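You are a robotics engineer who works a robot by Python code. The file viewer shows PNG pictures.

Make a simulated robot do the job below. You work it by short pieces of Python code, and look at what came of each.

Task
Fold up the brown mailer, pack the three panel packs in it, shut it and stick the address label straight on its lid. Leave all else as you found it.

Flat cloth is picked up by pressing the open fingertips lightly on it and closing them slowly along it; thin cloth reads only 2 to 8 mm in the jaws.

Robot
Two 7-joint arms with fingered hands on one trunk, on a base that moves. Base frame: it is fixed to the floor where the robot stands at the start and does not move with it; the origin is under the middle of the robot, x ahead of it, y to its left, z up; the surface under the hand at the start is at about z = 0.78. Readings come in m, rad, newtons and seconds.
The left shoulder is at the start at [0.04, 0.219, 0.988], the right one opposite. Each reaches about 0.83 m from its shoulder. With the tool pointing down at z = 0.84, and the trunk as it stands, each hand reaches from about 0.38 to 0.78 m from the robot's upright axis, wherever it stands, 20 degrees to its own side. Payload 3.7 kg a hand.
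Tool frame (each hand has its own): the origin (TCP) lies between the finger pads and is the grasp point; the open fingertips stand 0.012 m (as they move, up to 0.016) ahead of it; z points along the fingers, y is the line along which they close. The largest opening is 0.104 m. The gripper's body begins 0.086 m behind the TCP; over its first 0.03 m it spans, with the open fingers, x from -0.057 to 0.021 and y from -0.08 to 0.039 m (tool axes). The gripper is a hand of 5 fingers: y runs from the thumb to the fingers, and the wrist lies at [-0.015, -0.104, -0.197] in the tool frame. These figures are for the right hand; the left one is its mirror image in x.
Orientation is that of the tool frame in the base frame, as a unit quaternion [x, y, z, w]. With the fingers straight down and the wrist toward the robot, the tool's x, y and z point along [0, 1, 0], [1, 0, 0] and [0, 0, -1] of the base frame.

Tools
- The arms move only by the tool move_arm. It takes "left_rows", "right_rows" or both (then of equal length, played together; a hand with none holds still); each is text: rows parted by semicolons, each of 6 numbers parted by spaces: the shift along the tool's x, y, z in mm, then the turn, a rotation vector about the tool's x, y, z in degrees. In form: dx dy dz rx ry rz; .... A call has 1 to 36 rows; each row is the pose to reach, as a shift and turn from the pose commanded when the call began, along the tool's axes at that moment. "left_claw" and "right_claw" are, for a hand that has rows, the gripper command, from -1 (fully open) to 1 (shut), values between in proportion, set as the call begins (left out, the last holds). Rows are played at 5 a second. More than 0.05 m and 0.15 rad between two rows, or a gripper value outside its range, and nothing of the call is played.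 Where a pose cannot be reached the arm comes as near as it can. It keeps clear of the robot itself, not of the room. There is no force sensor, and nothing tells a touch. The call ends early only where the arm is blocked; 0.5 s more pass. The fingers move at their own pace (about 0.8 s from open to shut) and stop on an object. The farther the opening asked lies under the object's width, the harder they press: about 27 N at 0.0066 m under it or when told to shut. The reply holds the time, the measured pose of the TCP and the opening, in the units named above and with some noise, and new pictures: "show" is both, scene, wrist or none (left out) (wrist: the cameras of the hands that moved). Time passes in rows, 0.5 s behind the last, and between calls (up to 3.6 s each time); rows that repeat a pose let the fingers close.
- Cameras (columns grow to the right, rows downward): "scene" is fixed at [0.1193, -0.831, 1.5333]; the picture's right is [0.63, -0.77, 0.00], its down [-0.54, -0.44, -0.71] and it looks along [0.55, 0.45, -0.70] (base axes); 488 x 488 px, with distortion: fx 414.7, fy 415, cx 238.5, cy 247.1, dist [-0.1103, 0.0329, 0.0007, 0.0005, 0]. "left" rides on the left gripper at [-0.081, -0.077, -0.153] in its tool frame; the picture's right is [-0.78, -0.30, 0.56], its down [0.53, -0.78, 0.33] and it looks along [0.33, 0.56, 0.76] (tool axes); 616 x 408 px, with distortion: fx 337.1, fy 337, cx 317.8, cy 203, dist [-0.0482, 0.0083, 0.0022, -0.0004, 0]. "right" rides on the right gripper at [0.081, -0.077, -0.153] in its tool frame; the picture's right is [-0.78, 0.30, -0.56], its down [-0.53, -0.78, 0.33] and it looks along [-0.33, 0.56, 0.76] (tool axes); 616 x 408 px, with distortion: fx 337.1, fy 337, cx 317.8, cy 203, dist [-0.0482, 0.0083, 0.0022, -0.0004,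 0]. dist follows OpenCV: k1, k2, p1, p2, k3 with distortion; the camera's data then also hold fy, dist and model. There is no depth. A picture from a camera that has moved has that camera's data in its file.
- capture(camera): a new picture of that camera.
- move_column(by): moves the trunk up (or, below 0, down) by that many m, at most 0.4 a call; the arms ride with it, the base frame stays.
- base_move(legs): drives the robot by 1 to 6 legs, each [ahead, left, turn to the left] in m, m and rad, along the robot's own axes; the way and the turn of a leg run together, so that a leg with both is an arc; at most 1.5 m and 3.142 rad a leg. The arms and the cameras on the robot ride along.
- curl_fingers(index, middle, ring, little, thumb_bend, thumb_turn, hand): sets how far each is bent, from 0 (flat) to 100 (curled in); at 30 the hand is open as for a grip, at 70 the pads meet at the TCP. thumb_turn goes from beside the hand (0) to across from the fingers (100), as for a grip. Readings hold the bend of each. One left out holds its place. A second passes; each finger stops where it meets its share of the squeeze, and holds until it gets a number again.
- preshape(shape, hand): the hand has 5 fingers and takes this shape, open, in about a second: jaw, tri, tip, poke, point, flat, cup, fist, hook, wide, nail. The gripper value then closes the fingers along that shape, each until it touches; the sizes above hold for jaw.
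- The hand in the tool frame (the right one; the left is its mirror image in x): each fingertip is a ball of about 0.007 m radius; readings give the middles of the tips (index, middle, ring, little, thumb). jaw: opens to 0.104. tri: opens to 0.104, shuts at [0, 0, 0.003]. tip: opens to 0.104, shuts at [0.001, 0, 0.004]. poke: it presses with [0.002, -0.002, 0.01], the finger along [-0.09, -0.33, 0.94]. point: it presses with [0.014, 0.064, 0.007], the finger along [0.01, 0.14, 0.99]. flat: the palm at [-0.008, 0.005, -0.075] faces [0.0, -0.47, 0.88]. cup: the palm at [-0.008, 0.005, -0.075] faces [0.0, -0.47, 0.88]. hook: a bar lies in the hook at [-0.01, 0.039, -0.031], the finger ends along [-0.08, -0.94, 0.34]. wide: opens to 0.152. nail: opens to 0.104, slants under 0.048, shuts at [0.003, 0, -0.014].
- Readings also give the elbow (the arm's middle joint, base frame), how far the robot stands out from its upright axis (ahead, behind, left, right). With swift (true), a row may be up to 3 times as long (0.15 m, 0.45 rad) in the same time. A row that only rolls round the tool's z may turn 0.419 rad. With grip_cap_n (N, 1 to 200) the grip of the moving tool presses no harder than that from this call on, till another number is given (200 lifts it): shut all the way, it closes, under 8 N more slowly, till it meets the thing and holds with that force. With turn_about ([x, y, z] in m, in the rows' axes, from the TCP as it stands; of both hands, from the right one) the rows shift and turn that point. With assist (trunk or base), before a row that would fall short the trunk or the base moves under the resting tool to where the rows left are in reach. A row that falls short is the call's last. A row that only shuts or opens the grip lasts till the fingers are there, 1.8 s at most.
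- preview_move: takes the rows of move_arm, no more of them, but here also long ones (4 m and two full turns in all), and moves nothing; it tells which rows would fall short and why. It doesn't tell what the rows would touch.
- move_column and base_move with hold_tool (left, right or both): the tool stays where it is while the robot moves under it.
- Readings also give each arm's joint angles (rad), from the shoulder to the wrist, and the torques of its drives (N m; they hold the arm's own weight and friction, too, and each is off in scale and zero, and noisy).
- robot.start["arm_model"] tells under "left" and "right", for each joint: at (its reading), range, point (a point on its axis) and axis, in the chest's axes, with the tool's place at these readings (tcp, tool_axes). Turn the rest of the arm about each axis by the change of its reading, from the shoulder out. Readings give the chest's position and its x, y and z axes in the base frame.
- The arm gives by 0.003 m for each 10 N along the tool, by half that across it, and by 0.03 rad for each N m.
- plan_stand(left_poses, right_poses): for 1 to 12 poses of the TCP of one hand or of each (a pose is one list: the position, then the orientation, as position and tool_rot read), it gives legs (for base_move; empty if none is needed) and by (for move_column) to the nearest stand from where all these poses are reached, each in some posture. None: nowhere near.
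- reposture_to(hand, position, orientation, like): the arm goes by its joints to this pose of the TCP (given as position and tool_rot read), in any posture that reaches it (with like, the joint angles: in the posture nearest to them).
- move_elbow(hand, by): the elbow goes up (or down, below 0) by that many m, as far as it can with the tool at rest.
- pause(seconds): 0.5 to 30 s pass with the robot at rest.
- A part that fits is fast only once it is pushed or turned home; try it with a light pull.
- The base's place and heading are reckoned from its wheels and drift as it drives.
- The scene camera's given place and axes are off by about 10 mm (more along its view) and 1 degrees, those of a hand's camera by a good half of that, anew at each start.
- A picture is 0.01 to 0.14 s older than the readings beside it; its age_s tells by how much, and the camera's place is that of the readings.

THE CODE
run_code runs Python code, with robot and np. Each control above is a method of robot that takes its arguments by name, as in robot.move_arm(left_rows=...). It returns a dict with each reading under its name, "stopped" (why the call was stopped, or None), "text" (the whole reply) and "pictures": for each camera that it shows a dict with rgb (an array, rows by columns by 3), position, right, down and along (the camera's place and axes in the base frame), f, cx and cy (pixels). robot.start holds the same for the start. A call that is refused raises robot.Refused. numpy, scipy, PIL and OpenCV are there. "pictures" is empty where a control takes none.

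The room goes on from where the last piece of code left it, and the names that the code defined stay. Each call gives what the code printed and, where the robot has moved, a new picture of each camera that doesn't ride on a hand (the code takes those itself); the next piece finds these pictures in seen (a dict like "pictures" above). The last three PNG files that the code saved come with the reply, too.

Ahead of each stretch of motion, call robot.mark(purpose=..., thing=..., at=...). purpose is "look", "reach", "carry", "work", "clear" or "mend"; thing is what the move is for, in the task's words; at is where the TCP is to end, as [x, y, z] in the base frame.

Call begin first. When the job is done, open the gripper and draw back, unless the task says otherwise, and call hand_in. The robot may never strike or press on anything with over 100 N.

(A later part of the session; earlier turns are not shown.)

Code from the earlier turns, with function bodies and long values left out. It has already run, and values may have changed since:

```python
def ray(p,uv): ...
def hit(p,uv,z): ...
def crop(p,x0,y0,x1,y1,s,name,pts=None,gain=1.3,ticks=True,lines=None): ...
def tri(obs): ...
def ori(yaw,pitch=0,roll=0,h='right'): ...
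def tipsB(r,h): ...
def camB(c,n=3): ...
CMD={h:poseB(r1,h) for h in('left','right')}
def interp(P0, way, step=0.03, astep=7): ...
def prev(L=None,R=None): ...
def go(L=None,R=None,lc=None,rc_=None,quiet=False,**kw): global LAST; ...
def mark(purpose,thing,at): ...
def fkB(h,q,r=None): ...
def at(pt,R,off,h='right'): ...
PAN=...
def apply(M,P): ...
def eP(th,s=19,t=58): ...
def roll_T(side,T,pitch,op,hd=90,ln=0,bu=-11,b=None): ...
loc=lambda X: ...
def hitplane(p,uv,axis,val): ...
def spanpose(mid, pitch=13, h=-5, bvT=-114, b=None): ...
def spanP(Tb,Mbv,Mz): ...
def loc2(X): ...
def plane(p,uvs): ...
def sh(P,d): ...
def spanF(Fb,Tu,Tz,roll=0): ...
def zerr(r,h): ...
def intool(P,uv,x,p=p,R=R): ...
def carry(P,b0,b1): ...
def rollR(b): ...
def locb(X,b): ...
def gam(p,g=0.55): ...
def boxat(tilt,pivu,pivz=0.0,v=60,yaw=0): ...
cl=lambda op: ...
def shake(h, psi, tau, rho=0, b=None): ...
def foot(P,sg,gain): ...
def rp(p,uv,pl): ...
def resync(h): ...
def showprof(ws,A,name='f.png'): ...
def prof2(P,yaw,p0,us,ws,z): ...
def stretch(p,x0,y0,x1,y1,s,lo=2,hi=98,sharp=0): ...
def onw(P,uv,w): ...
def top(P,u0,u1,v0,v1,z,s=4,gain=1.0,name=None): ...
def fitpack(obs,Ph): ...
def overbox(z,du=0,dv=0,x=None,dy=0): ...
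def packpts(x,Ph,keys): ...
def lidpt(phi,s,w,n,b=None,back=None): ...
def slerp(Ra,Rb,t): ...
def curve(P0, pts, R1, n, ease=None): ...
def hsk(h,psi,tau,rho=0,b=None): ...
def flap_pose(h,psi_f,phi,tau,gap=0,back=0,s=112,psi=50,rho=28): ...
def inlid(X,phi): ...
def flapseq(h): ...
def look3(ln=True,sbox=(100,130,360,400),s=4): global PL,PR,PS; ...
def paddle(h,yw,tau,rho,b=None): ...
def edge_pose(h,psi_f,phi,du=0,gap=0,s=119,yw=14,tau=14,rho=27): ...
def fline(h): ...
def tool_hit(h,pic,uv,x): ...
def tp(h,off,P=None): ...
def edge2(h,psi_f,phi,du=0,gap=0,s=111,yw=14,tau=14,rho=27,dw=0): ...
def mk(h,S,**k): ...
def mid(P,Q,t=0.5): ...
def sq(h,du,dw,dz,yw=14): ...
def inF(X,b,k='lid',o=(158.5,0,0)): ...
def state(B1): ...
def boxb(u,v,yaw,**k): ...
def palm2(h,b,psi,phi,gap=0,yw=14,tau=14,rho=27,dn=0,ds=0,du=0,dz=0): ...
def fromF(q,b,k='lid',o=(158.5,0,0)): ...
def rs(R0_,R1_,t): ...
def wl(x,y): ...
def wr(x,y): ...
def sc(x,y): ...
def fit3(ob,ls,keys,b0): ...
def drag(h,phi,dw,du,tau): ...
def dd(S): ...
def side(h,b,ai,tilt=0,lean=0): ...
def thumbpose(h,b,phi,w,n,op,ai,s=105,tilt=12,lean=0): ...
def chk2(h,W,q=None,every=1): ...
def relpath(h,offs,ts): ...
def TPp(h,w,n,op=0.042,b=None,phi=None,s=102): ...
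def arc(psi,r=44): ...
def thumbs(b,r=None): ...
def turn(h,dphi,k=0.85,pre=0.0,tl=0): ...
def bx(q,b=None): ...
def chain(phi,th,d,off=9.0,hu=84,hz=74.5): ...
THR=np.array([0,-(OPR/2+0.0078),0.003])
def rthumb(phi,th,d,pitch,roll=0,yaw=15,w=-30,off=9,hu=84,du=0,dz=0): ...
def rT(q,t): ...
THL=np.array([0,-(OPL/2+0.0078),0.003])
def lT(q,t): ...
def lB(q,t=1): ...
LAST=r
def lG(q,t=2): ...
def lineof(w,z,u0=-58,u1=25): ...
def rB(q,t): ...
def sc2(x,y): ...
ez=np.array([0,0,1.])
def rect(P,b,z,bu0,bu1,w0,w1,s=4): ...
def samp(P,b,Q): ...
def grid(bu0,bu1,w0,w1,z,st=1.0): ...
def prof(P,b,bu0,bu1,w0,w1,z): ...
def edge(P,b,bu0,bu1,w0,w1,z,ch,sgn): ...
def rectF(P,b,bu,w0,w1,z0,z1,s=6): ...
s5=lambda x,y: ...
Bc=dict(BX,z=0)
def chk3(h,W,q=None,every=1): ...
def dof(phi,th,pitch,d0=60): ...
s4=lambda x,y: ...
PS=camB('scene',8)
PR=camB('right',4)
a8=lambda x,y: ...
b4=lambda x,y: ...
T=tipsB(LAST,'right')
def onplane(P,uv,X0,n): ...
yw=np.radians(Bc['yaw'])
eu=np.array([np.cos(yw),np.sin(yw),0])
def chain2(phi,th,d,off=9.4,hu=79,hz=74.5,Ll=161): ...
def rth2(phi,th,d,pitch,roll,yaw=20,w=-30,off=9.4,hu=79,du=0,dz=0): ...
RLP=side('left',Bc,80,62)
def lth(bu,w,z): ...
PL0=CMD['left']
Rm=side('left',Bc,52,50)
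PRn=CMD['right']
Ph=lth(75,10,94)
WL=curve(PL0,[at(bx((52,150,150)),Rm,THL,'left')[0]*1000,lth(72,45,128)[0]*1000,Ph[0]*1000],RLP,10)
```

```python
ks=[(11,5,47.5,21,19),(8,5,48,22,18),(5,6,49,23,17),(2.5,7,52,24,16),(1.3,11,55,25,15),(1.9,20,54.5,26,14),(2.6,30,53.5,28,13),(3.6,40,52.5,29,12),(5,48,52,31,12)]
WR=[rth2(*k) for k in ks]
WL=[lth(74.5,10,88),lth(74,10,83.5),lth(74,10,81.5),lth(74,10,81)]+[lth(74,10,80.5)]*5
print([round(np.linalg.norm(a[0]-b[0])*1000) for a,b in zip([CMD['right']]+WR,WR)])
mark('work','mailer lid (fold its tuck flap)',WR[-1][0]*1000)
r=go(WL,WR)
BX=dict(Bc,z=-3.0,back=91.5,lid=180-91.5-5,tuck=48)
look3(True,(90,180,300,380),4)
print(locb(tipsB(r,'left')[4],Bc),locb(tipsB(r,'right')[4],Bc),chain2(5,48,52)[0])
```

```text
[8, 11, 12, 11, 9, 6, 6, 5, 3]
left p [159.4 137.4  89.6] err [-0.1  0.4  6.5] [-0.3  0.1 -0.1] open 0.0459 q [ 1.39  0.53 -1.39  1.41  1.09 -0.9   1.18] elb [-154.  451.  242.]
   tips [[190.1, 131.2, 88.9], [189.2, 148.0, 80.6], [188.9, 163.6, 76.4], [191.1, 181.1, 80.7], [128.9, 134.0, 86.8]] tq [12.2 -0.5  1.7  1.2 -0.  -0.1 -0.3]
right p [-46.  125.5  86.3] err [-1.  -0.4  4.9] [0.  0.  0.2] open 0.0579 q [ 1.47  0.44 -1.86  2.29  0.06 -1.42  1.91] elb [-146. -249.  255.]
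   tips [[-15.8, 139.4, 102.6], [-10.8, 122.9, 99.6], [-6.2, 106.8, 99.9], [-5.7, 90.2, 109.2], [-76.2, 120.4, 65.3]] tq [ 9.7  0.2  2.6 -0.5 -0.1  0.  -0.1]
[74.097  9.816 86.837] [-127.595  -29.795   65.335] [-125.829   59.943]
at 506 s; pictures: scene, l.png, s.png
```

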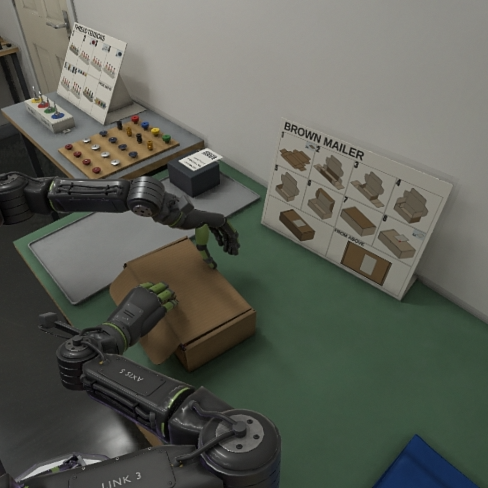

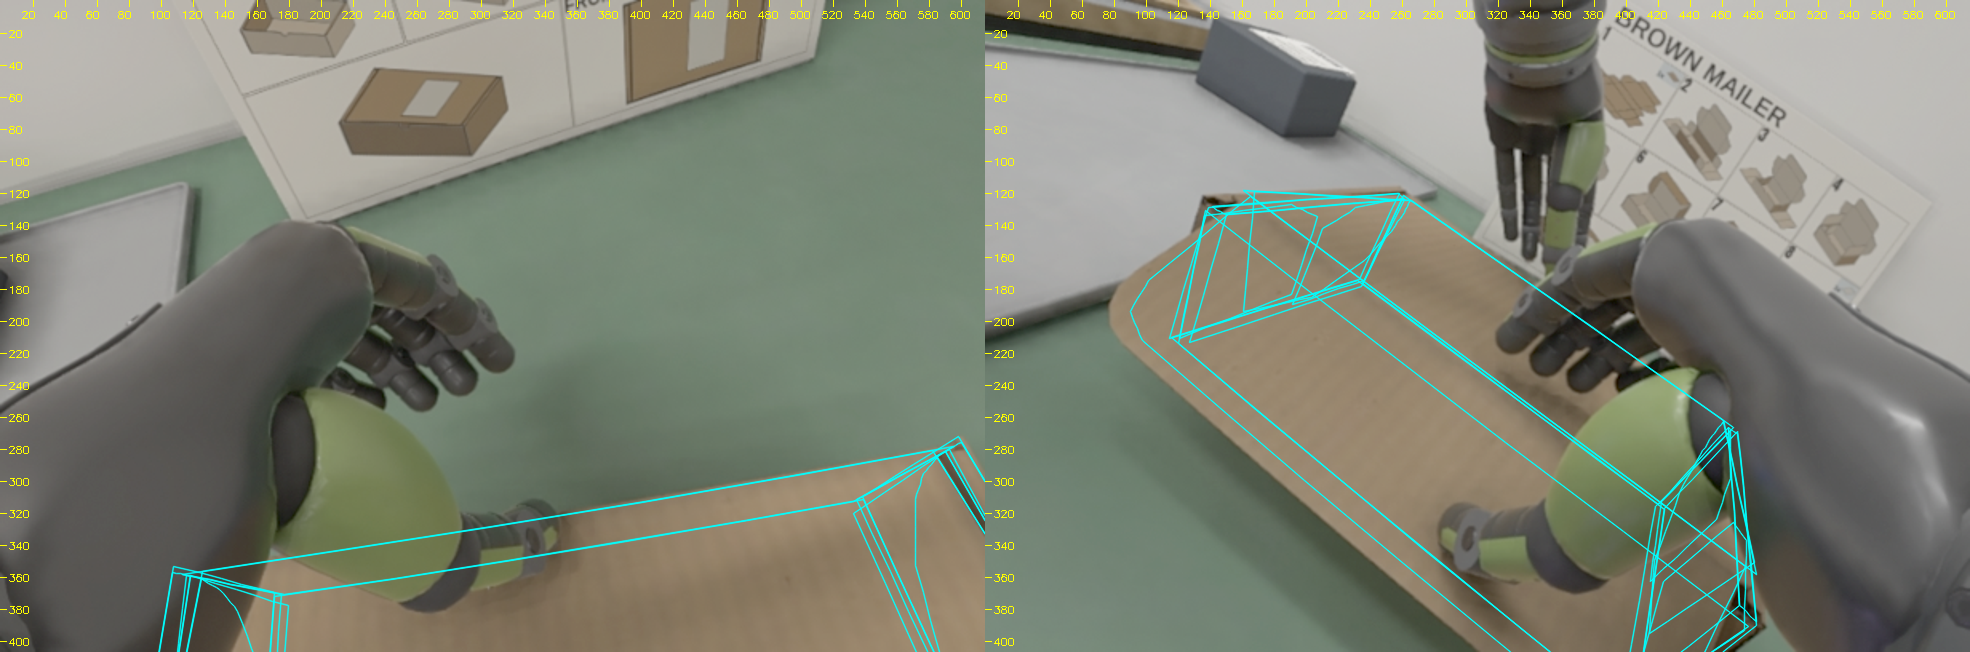

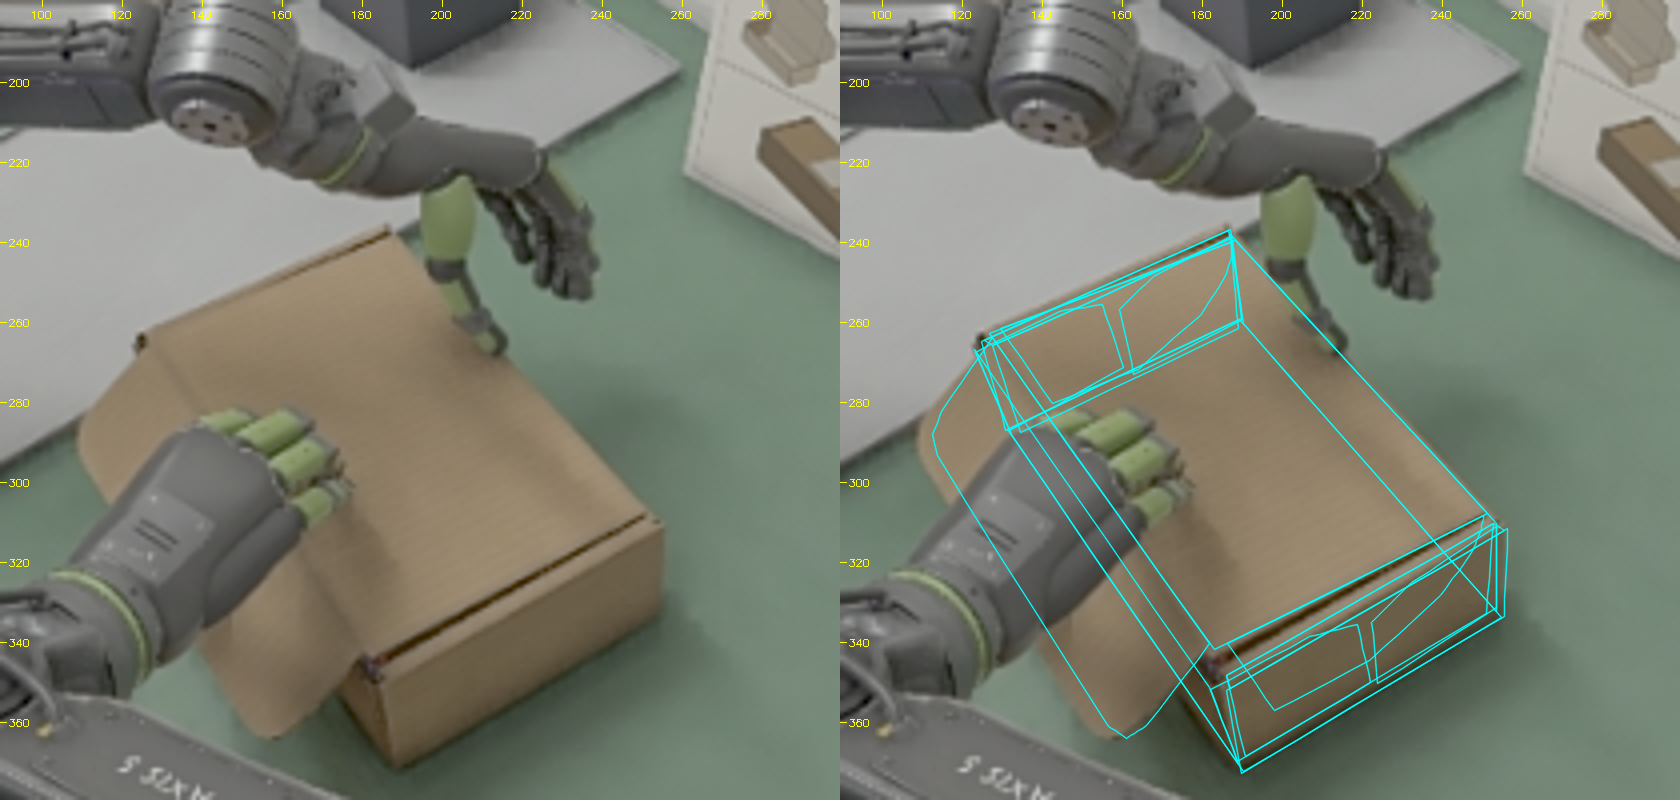

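```python
PAN['lid']=('back',(158.5,0,0),(0,-1,0),[(158.5,-126.5),(319.5,-126.5),(319.5,126.5),(158.5,126.5)])
PAN['tuck']=('lid',(319.5,0,0),(0,-1,0),[(319.5,-122),(372.5,-122),(385.5,-117),(390.5,-104),(390.5,104),(385.5,117),(372.5,122),(319.5,122)])
PS=camB('scene',8); PR=camB('right',4)
crop(PS,90,220,270,380,8,'a.png',gain=1.4)
crop(PR,60,100,500,408,4,'b.png',gain=1.2)
```

```text
at 506 s; pictures: a.png, b.png
```

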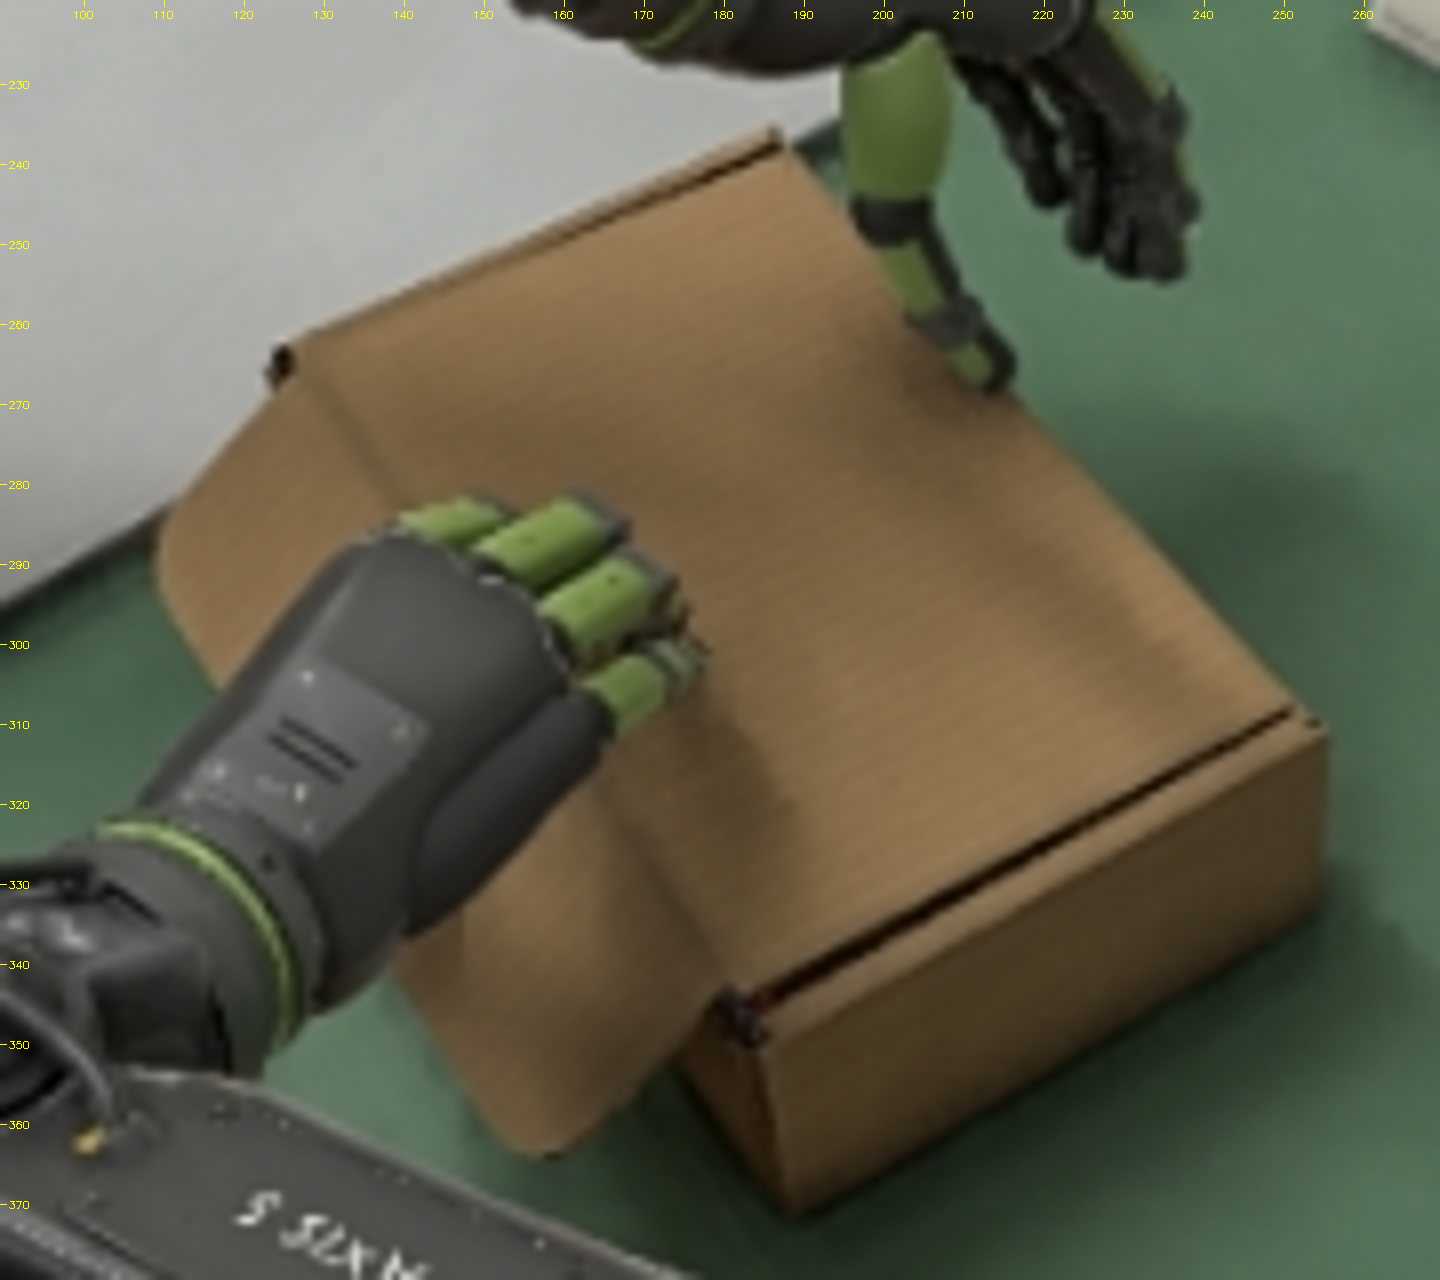

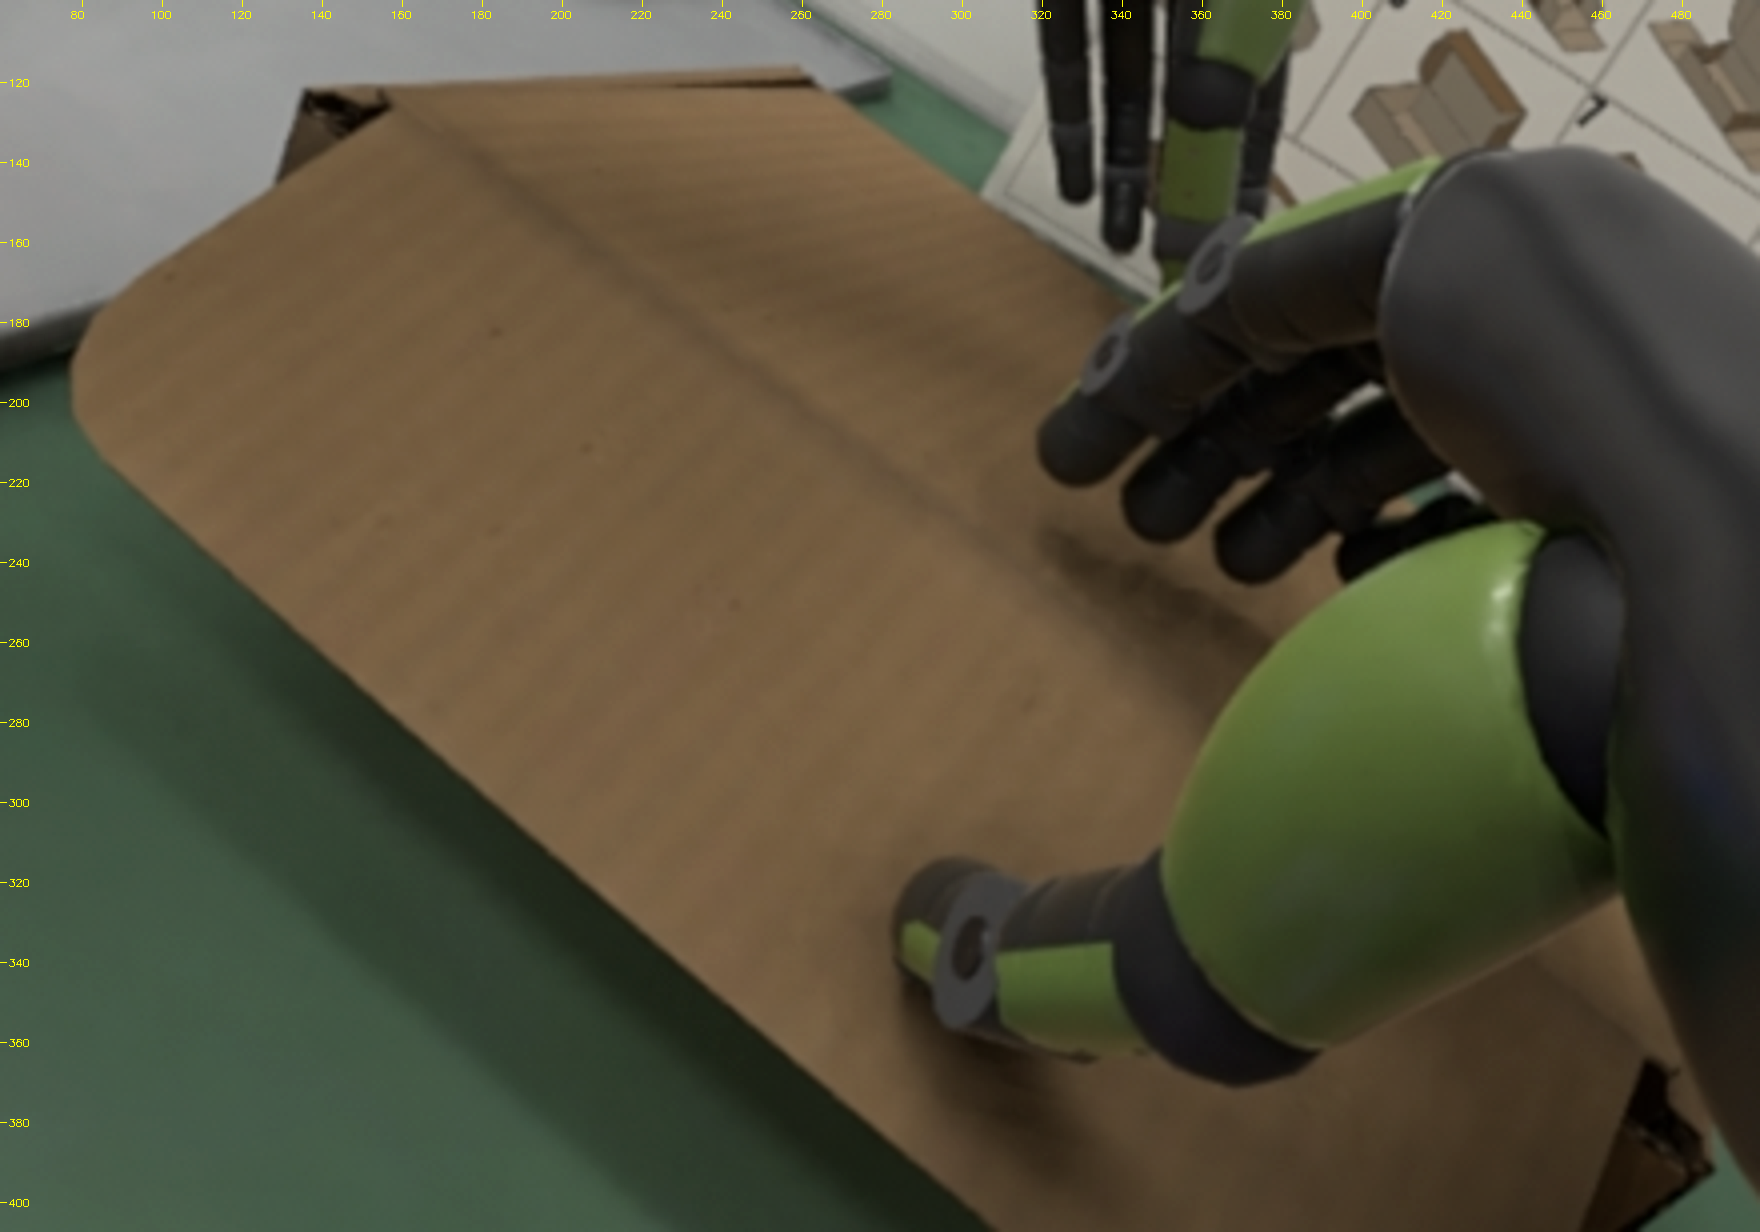

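```python
b4=lambda x,y:np.array([60+x/4,100+y/4])
TIP=((390.5,104,0),(390.5,-104,0)); LS=((319.5,122,0),(372.5,122,0)); RS=((319.5,-122,0),(372.5,-122,0))
ob=[(PS,'lid',(319.5,-122,-1.5),a8(728,985)),(PR,'lid',(319.5,122,-1.5),b4(393,108)),(PR,'lid',(319.5,-122,-1.5),b4(1647,1060)),(PS,'lid',(319.5,126.5,-1.5),a8(293,352))]
ls=[(PS,'tuck',*TIP,a8(400,990)),(PS,'tuck',*TIP,a8(480,1105)),(PS,'tuck',*TIP,a8(200,660)),(PS,'tuck',*LS,a8(200,478)),(PS,'tuck',*RS,a8(620,1105)),
    (PR,'tuck',*TIP,b4(300,630)),(PR,'tuck',*TIP,b4(990,1225)),(PR,'tuck',*LS,b4(200,235)),(PR,'tuck',*RS,b4(1590,1215))]
BX=fit3(ob,ls,['back','lid','tuck'],BX)
print('phi',180-BX['back']-BX['lid'])
T=tipsB(LAST,'right'); print('thumb in tuck',inF(T[4],BX,'tuck',(319.5,0,0)).round(1), 'box',locb(T[4],Bc).round(1))
for k,o in {'frontL':[(PS,a8(265,370)),(PR,b4(303,90))],'frontR':[(PS,a8(765,1042)),(PR,b4(1713,1165))],'notchR':[(PS,a8(728,985)),(PR,b4(1647,1060))]}.items():
    X,res=tri(o); print(k,locb(X,Bc).round(1),res)
print(locb(hit(PR,[b4(1690,1178)],0.0755)[0],Bc),locb(hit(PS,[a8(750,1045)],0.0755)[0],Bc),locb(hit(PS,[a8(265,372)],0.0755)[0],Bc))
```

```text
{'back': 92.8, 'lid': 84.0, 'tuck': 36.9} res [-1.1, -0.8, 0.4, -0.7, -0.4, -3.4, -1.5, 0.5, -1.0, -1.9, -1.4, -0.9, -1.3, -1.1, 0.4, 1.0, -3.5]
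phi 3.249148111895124
thumb in tuck [ 46.6 -29.8  -8.6] box [-127.6  -29.8   65.3]
frontL [-88.4 134.6  78.5] [array([-0.7, -0.8]), array([1.9, 3.3])]
frontR [ -83.2 -139.5   77.6] [array([-0.2,  0.9]), array([-0.5, -3.2])]
notchR [ -82.9 -123.8   83.7] [array([-0.1,  0.2]), array([-0.1, -0.8])]
[ -88.583 -137.203   75.5  ] [ -84.658 -135.529   75.5  ] [-87.74  133.581  75.5  ]
at 506 s; pictures: none, as the robot has not moved
```

```python
def jac(h,q,off):
    def f(q):
        o=fkB(h,q); return o[0]+o[1]@(np.array(off)*[-1 if h=='left' else 1,1,1])
    return np.array([(f(q+1e-5*np.eye(7)[i])-f(q))/1e-5 for i in range(7)])
q=np.array(LAST['left_joint angles']); J=jac('left',q,THL)
print(J.round(2))
dt=np.array([12.2,-0.5,1.7,1.2,0,-0.1,-0.3])-np.array([16.8,1.9,4.6,1.5,-0.4,0.6,-0.1])
print(np.linalg.lstsq(J,-dt,rcond=None)[0])
print([k for k in LAST.keys()])
```

```text
[[ 0.2  -0.    0.57]
 [ 0.17  0.59 -0.03]
 [ 0.13 -0.08  0.43]
 [-0.29 -0.29  0.07]
 [-0.14 -0.11  0.01]
 [ 0.07 -0.14  0.12]
 [ 0.01 -0.05  0.04]]
[-2.804  5.006  9.087]
['stopped', 'text', 't', 'left_position', 'left_tool_rot', 'left_opening', 'left_shape', 'left_bend', 'left_fingertips', 'left_joint angles', 'left_joint torques', 'left_elbow', 'right_position', 'right_tool_rot', 'right_opening', 'right_shape', 'right_bend', 'right_fingertips', 'right_joint angles', 'right_joint torques', 'right_elbow', "left joints allow a turn about the tool's z of", "right joints allow a turn about the tool's z of", 'trunk travel left (down, up)', 'robot x, y, heading', 'stands out', 'chest position', 'chest axes', 'pictures']
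at 506 s; pictures: none, as the robot has not moved
```

```python
def rth3(phi,th,d,pitch,roll,hu,push=4,lift=2,**k):
    return rth2(phi,th,d-lift,pitch,roll,off=8.6-push,hu=hu,**k)
print(chain2(5,48,52)[0], chain2(3.2,37,46.6,8.6,76.7)[0])
ks=[(5,47,46.2,33,12,77.5,4.5,-1),(7.5,55,45.8,35,11,78.5,4.5,1),(10.5,62,45.4,37,11,79.5,4.5,2),(13.5,69,45,39,10,80.5,4,2),(16.5,75,44.6,40,10,81.5,4,2),(19.5,81,44.3,41,10,82,4,2),(22,86,44,42,10,82.5,4,2)]
WR=[rth3(*k) for k in ks]
for P in WR: print(locb(tp('right',THR,P),Bc).round(1))
WL=[lth(74,10,78.5),lth(74.3,10,77.5),lth(74.6,10,77.5),lth(75,10,77.8),lth(75.4,10,78.2),lth(75.7,10,78.5),lth(76,10,78.8)]
chk2('right',WR,every=3)
prev(WL,WR)
```

```text
[-125.829   59.943] [-127.557   64.71 ]
[-120.7  -30.    60. ]
[-114.4  -30.    65.3]
[-109.   -30.    72.4]
[-104.2  -30.    79.3]
[-99.1 -30.   86.3]
[-94.  -30.   93.3]
[-89.3 -30.   99.1]
  [-31. 123.  97.] [ 1.47  0.44 -1.88  2.27 -0.06 -1.44  1.91] e 0.0002 m 0.25 elb [-148. -249.  254.]
  [-18. 121. 120.] [ 1.5   0.44 -1.87  2.26 -0.09 -1.44  1.9 ] e 0.0001 m 0.25 elb [-148. -251.  264.]
  [-13. 120. 126.] [ 1.51  0.45 -1.87  2.26 -0.1  -1.44  1.9 ] e 0.0001 m 0.26 elb [-148. -253.  266.]
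 max step 0.07
every row is in reach
left fingertips at the last pose, as now bent (base frame): [[0.644, -0.384, 0.865], [0.645, -0.369, 0.857], [0.648, -0.353, 0.852], [0.651, -0.335, 0.857], [0.583, -0.373, 0.863]]
right fingertips at the last pose, as now bent (base frame): [[0.468, -0.358, 0.931], [0.471, -0.375, 0.929], [0.473, -0.392, 0.93], [0.469, -0.408, 0.939], [0.414, -0.368, 0.883]]
at 506 s; pictures: scene
```

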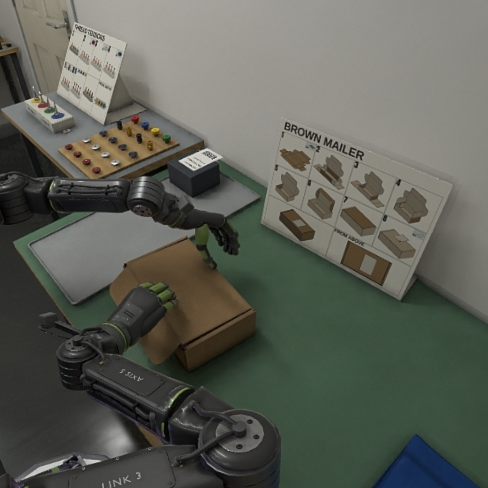

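```python
ks=[(4.4,47,46.2,33,12,77.5,4.5,-1),(6,56,45.7,35,11,78.5,4.5,1),(8.6,64,45.2,37,11,79.5,4.5,2),(12,71,44.8,39,10,80.5,4,2),(15.7,77,44.5,40,10,81.5,4,2),(19.2,82,44.2,41,10,82,4,2),(22,86,44,42,10,82.5,4,2)]
WR=[rth3(*k) for k in ks]
mark('work','mailer lid (fold its tuck flap)',WR[-1][0]*1000)
r=go(WL,WR)
BX=dict(Bc,z=-3.0,back=89,lid=180-89-22,tuck=86)
look3(True,(90,180,300,380),4)
print(locb(tipsB(r,'left')[4],Bc),locb(tipsB(r,'right')[4],Bc),chain2(22,86,44,8.6,82.5))
```

```text
left p [162.4 137.8  90.3] err [0.8 1.1 8.9] [-0.5  0.3  0.1] open 0.0463 q [ 1.38  0.52 -1.39  1.39  1.09 -0.89  1.17] elb [-157.  449.  246.]
   tips [[193.1, 131.8, 89.5], [192.1, 148.5, 81.1], [191.8, 164.0, 76.9], [193.9, 181.6, 81.2], [131.9, 134.3, 87.7]] tq [10.1 -0.7  0.4  0.8  0.1 -0.5 -0.5]
right p [-13.  118.9 124.9] err [ 0.4 -1.5 -1. ] [ 0.  -0.1 -0.2] open 0.0572 q [ 1.5   0.44 -1.88  2.26 -0.11 -1.45  1.9 ] elb [-148. -249.  268.]
   tips [[13.9, 131.6, 147.0], [18.9, 115.1, 144.8], [22.9, 98.9, 145.7], [21.2, 82.1, 154.6], [-36.1, 113.8, 99.2]] tq [13.1 -0.4  5.4  0.9 -1.1 -0.2  0. ]
[77.008 10.493 87.655] [-86.976 -31.238  99.202] (array([-93.795,  99.035]), array([-66.777, 134.812]), array([-97.901,  70.997]))
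at 508 s; pictures: scene, l.png, s.png
```

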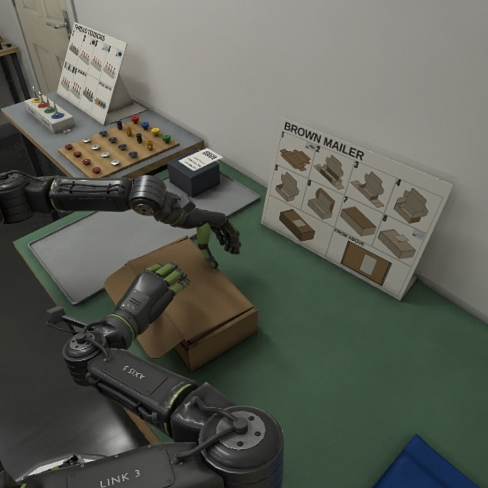

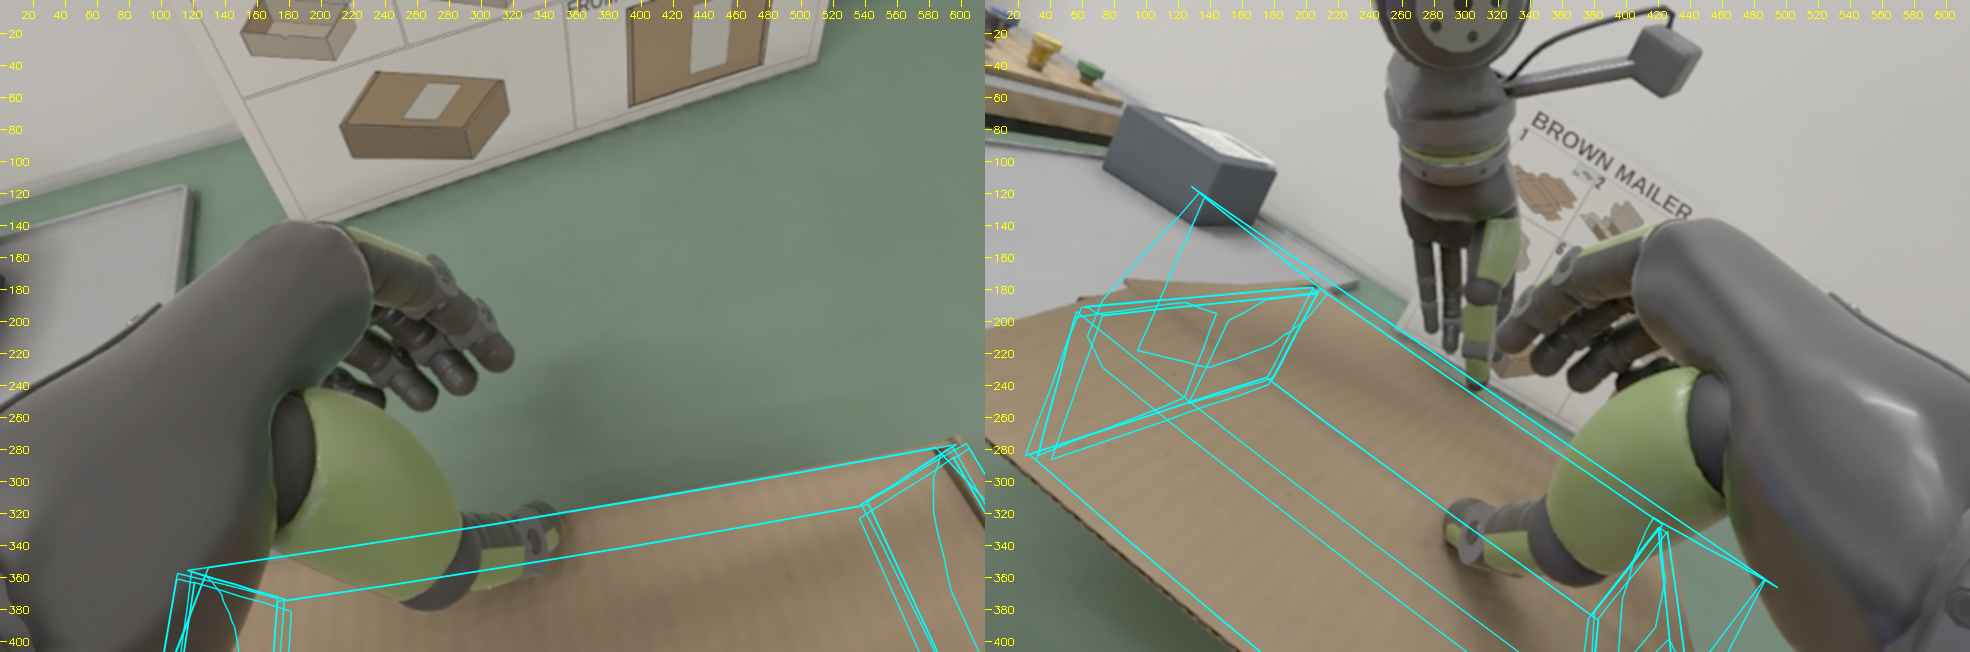

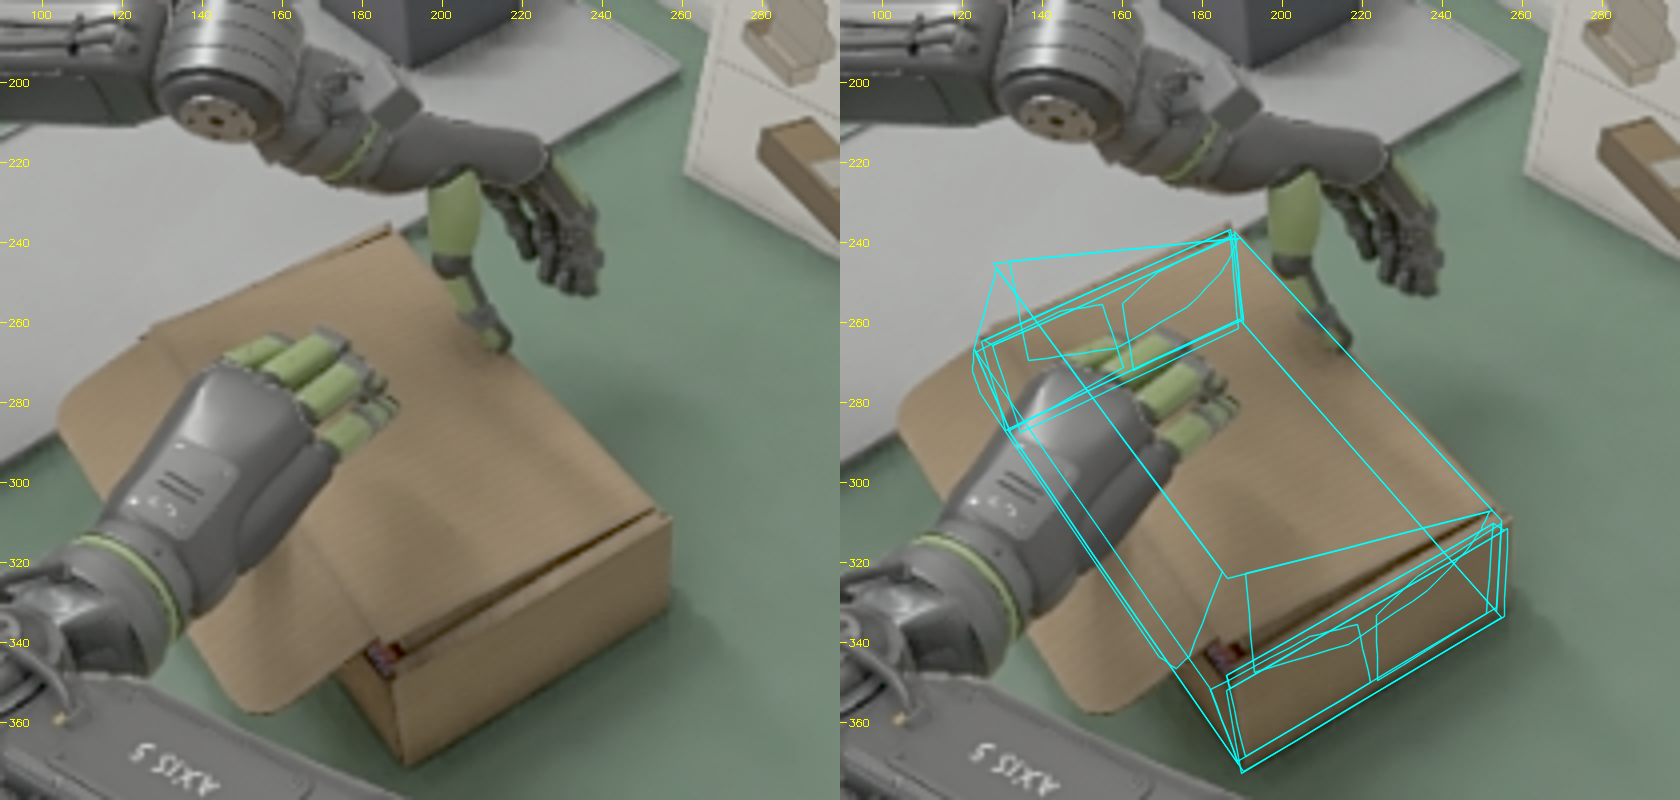

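```python
PS=camB('scene',8); PR=camB('right',4); PL=camB('left',4)
crop(PS,90,220,270,380,8,'a.png',gain=1.4)
crop(PR,0,140,480,408,4,'b.png',gain=1.2)
```

```text
at 508 s; pictures: a.png, b.png
```

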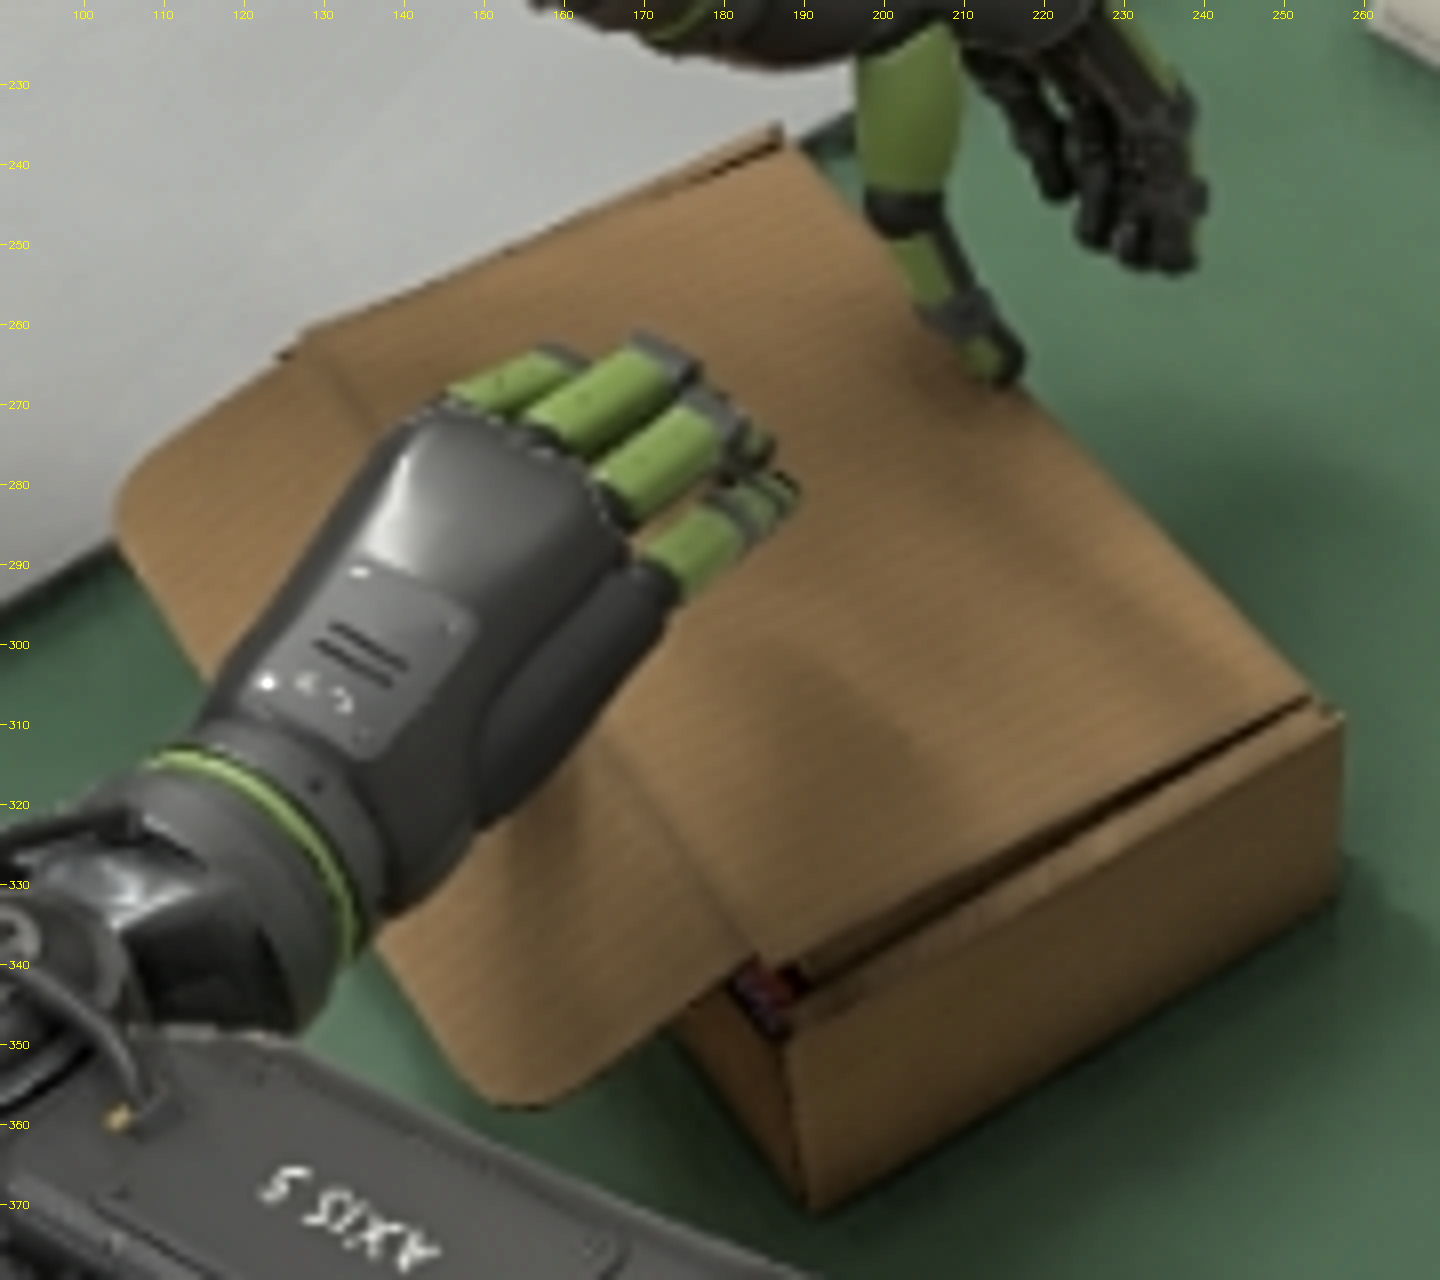

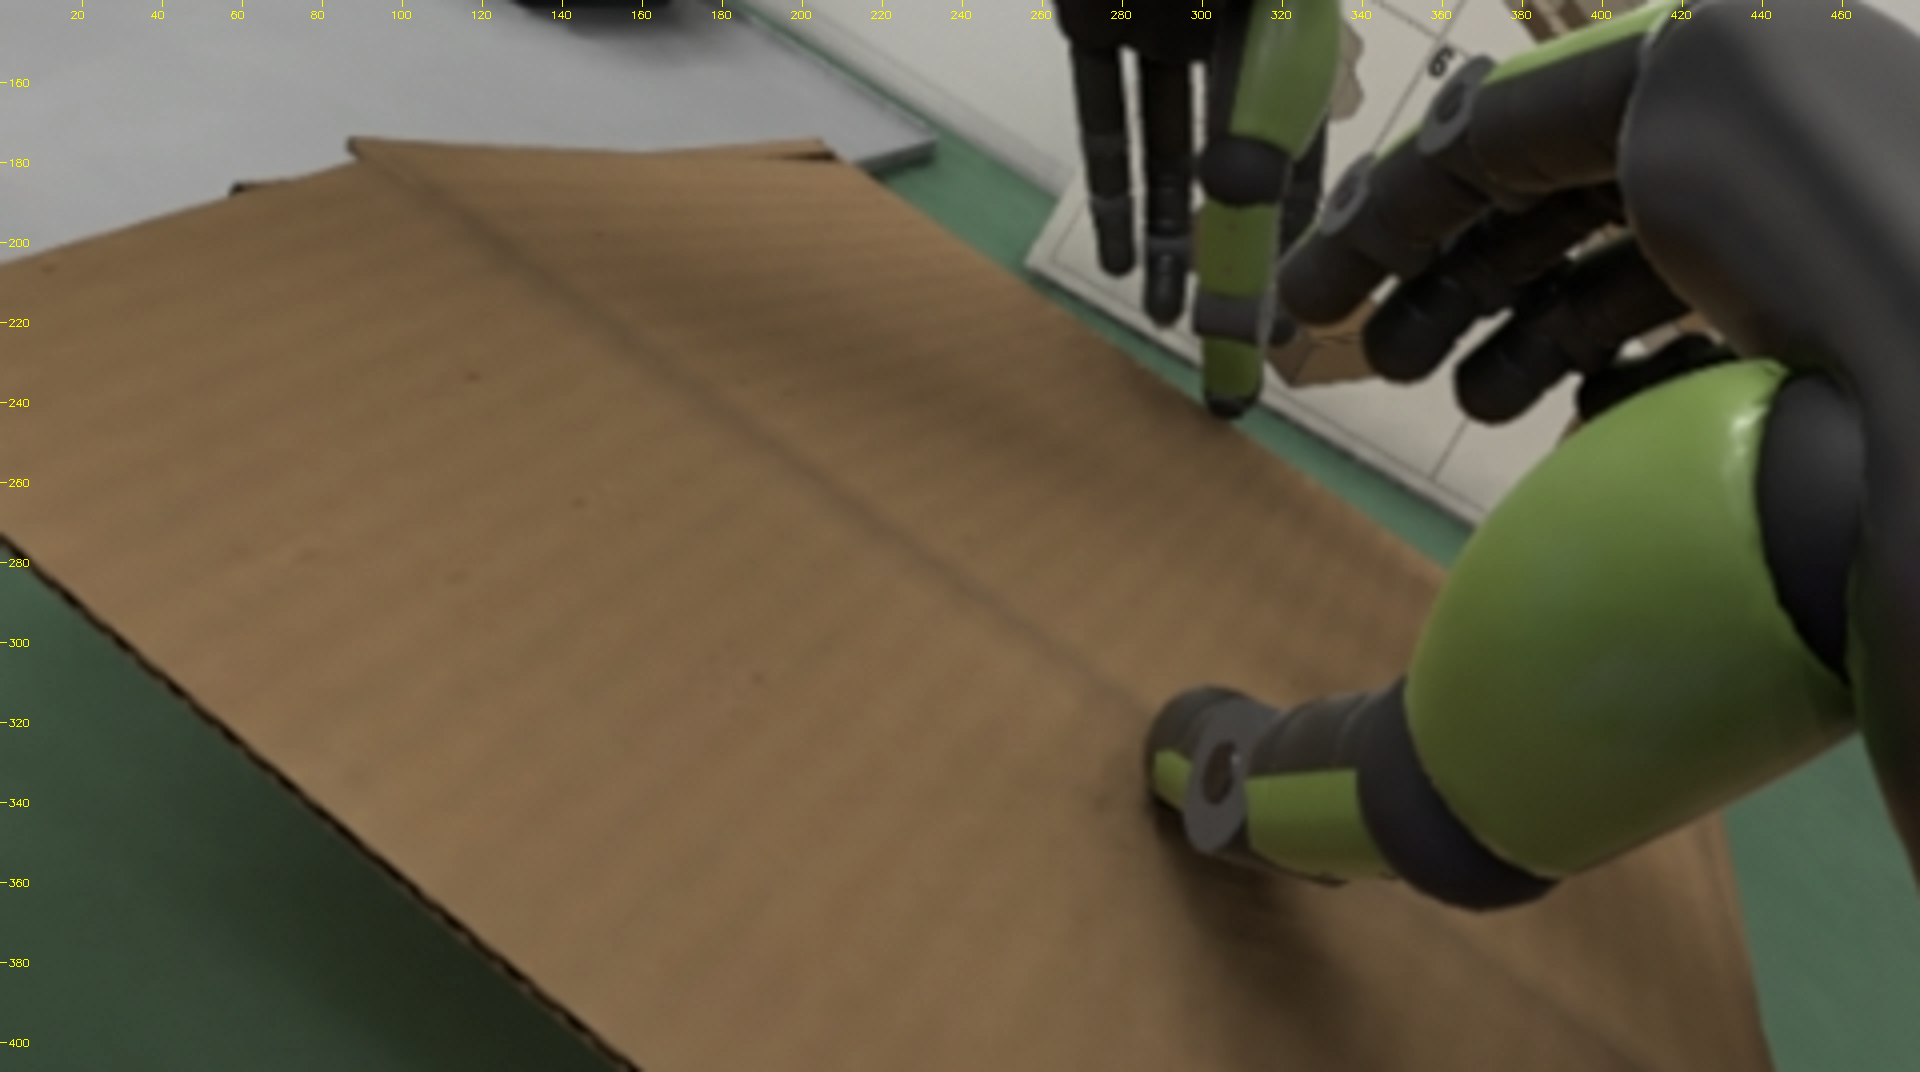

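```python
prs=[((1329,730),(1345,714),76.5),((1322,910),(1338,901),-3.5),((795,1218),(817,1215),-3.5),((775,125),(779,123),76.5),((768,1040),(789,1035),76.5)]
A=[];B_=[]
for p0,p1,z in prs:
    x0=locb(hit(PS,[a8(*p0)],z/1000)[0],Bc); x1=locb(hit(PS,[a8(*p1)],z/1000)[0],Bc); print(x0.round(1),(x1-x0).round(1))
    A+=[[1,0,-x0[1]],[0,1,x0[0]]]; B_+=[x1[0]-x0[0],x1[1]-x0[1]]
d=np.linalg.lstsq(np.array(A),np.array(B_),rcond=None)[0]; print(d[:2],np.degrees(d[2]))
Bold=dict(Bc)
p=bx((d[0],d[1],0))*1000; Bc=dict(Bc,u=p[0],v=p[1],yaw=Bc['yaw']+np.degrees(d[2])); print(Bc['u'],Bc['v'],Bc['yaw'])
b4=lambda x,y:np.array([0+x/4,140+y/4])
ob=[(PS,'lid',(319.5,-122,-1.5),a8(756,953)),(PR,'lid',(319.5,122,-1.5),b4(358,160)),(PS,'lid',(319.5,126.5,-1.5),a8(300,331)),(PR,'lid',(319.5,126.5,-1.5),b4(350,137))]
ls=[(PS,'tuck',*TIP,a8(380,938)),(PS,'tuck',*TIP,a8(450,1050)),(PS,'tuck',*TIP,a8(195,660)),(PS,'tuck',*LS,a8(200,422)),(PS,'tuck',*RS,a8(620,1055)),
    (PR,'tuck',*TIP,b4(5,537)),(PR,'tuck',*TIP,b4(635,1068)),(PR,'tuck',*LS,b4(5,263)),(PR,'tuck',*RS,b4(1755,1000))]
BX=fit3(ob,ls,['back','lid','tuck'],dict(Bc,z=-3,back=92,lid=82,tuck=25))
print('phi',180-BX['back']-BX['lid'])
T=tipsB(LAST,'right'); print('thumb in tuck',inF(T[4],BX,'tuck',(319.5,0,0)).round(1), 'box',locb(T[4],Bc).round(1),'L',locb(tipsB(LAST,'left')[4],Bc).round(1))
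```

```text
[  80.5 -140.1   76.5] [6.3 1.7 0. ]
[  81.5 -139.2   -3.5] [ 5.3 -0.2  0. ]
[ -81.8 -137.5   -3.5] [ 5.  -2.4  0. ]
[ 81.7 139.1  76.5] [1.4 0.1 0. ]
[ -80.8 -137.4   76.5] [ 4.7 -1.6  0. ]
[ 3.331 -0.725] 0.8377584694733764
57.36608604890561 132.54610408233165 -6.495489598927204
{'back': 92.4, 'lid': 81.7, 'tuck': 18.8} res [-1.5, 0.0, 2.7, 0.1, -1.6, 0.8, -0.6, 2.0, -2.4, -2.2, -1.8, -0.8, -0.6, -0.3, 3.7, 1.5, 4.0]
phi 5.917110243666514
thumb in tuck [  5.9 -29.2  -9.2] box [-90.7 -29.2  99.2] L [73.8 10.1 87.7]
at 508 s; pictures: none, as the robot has not moved
```

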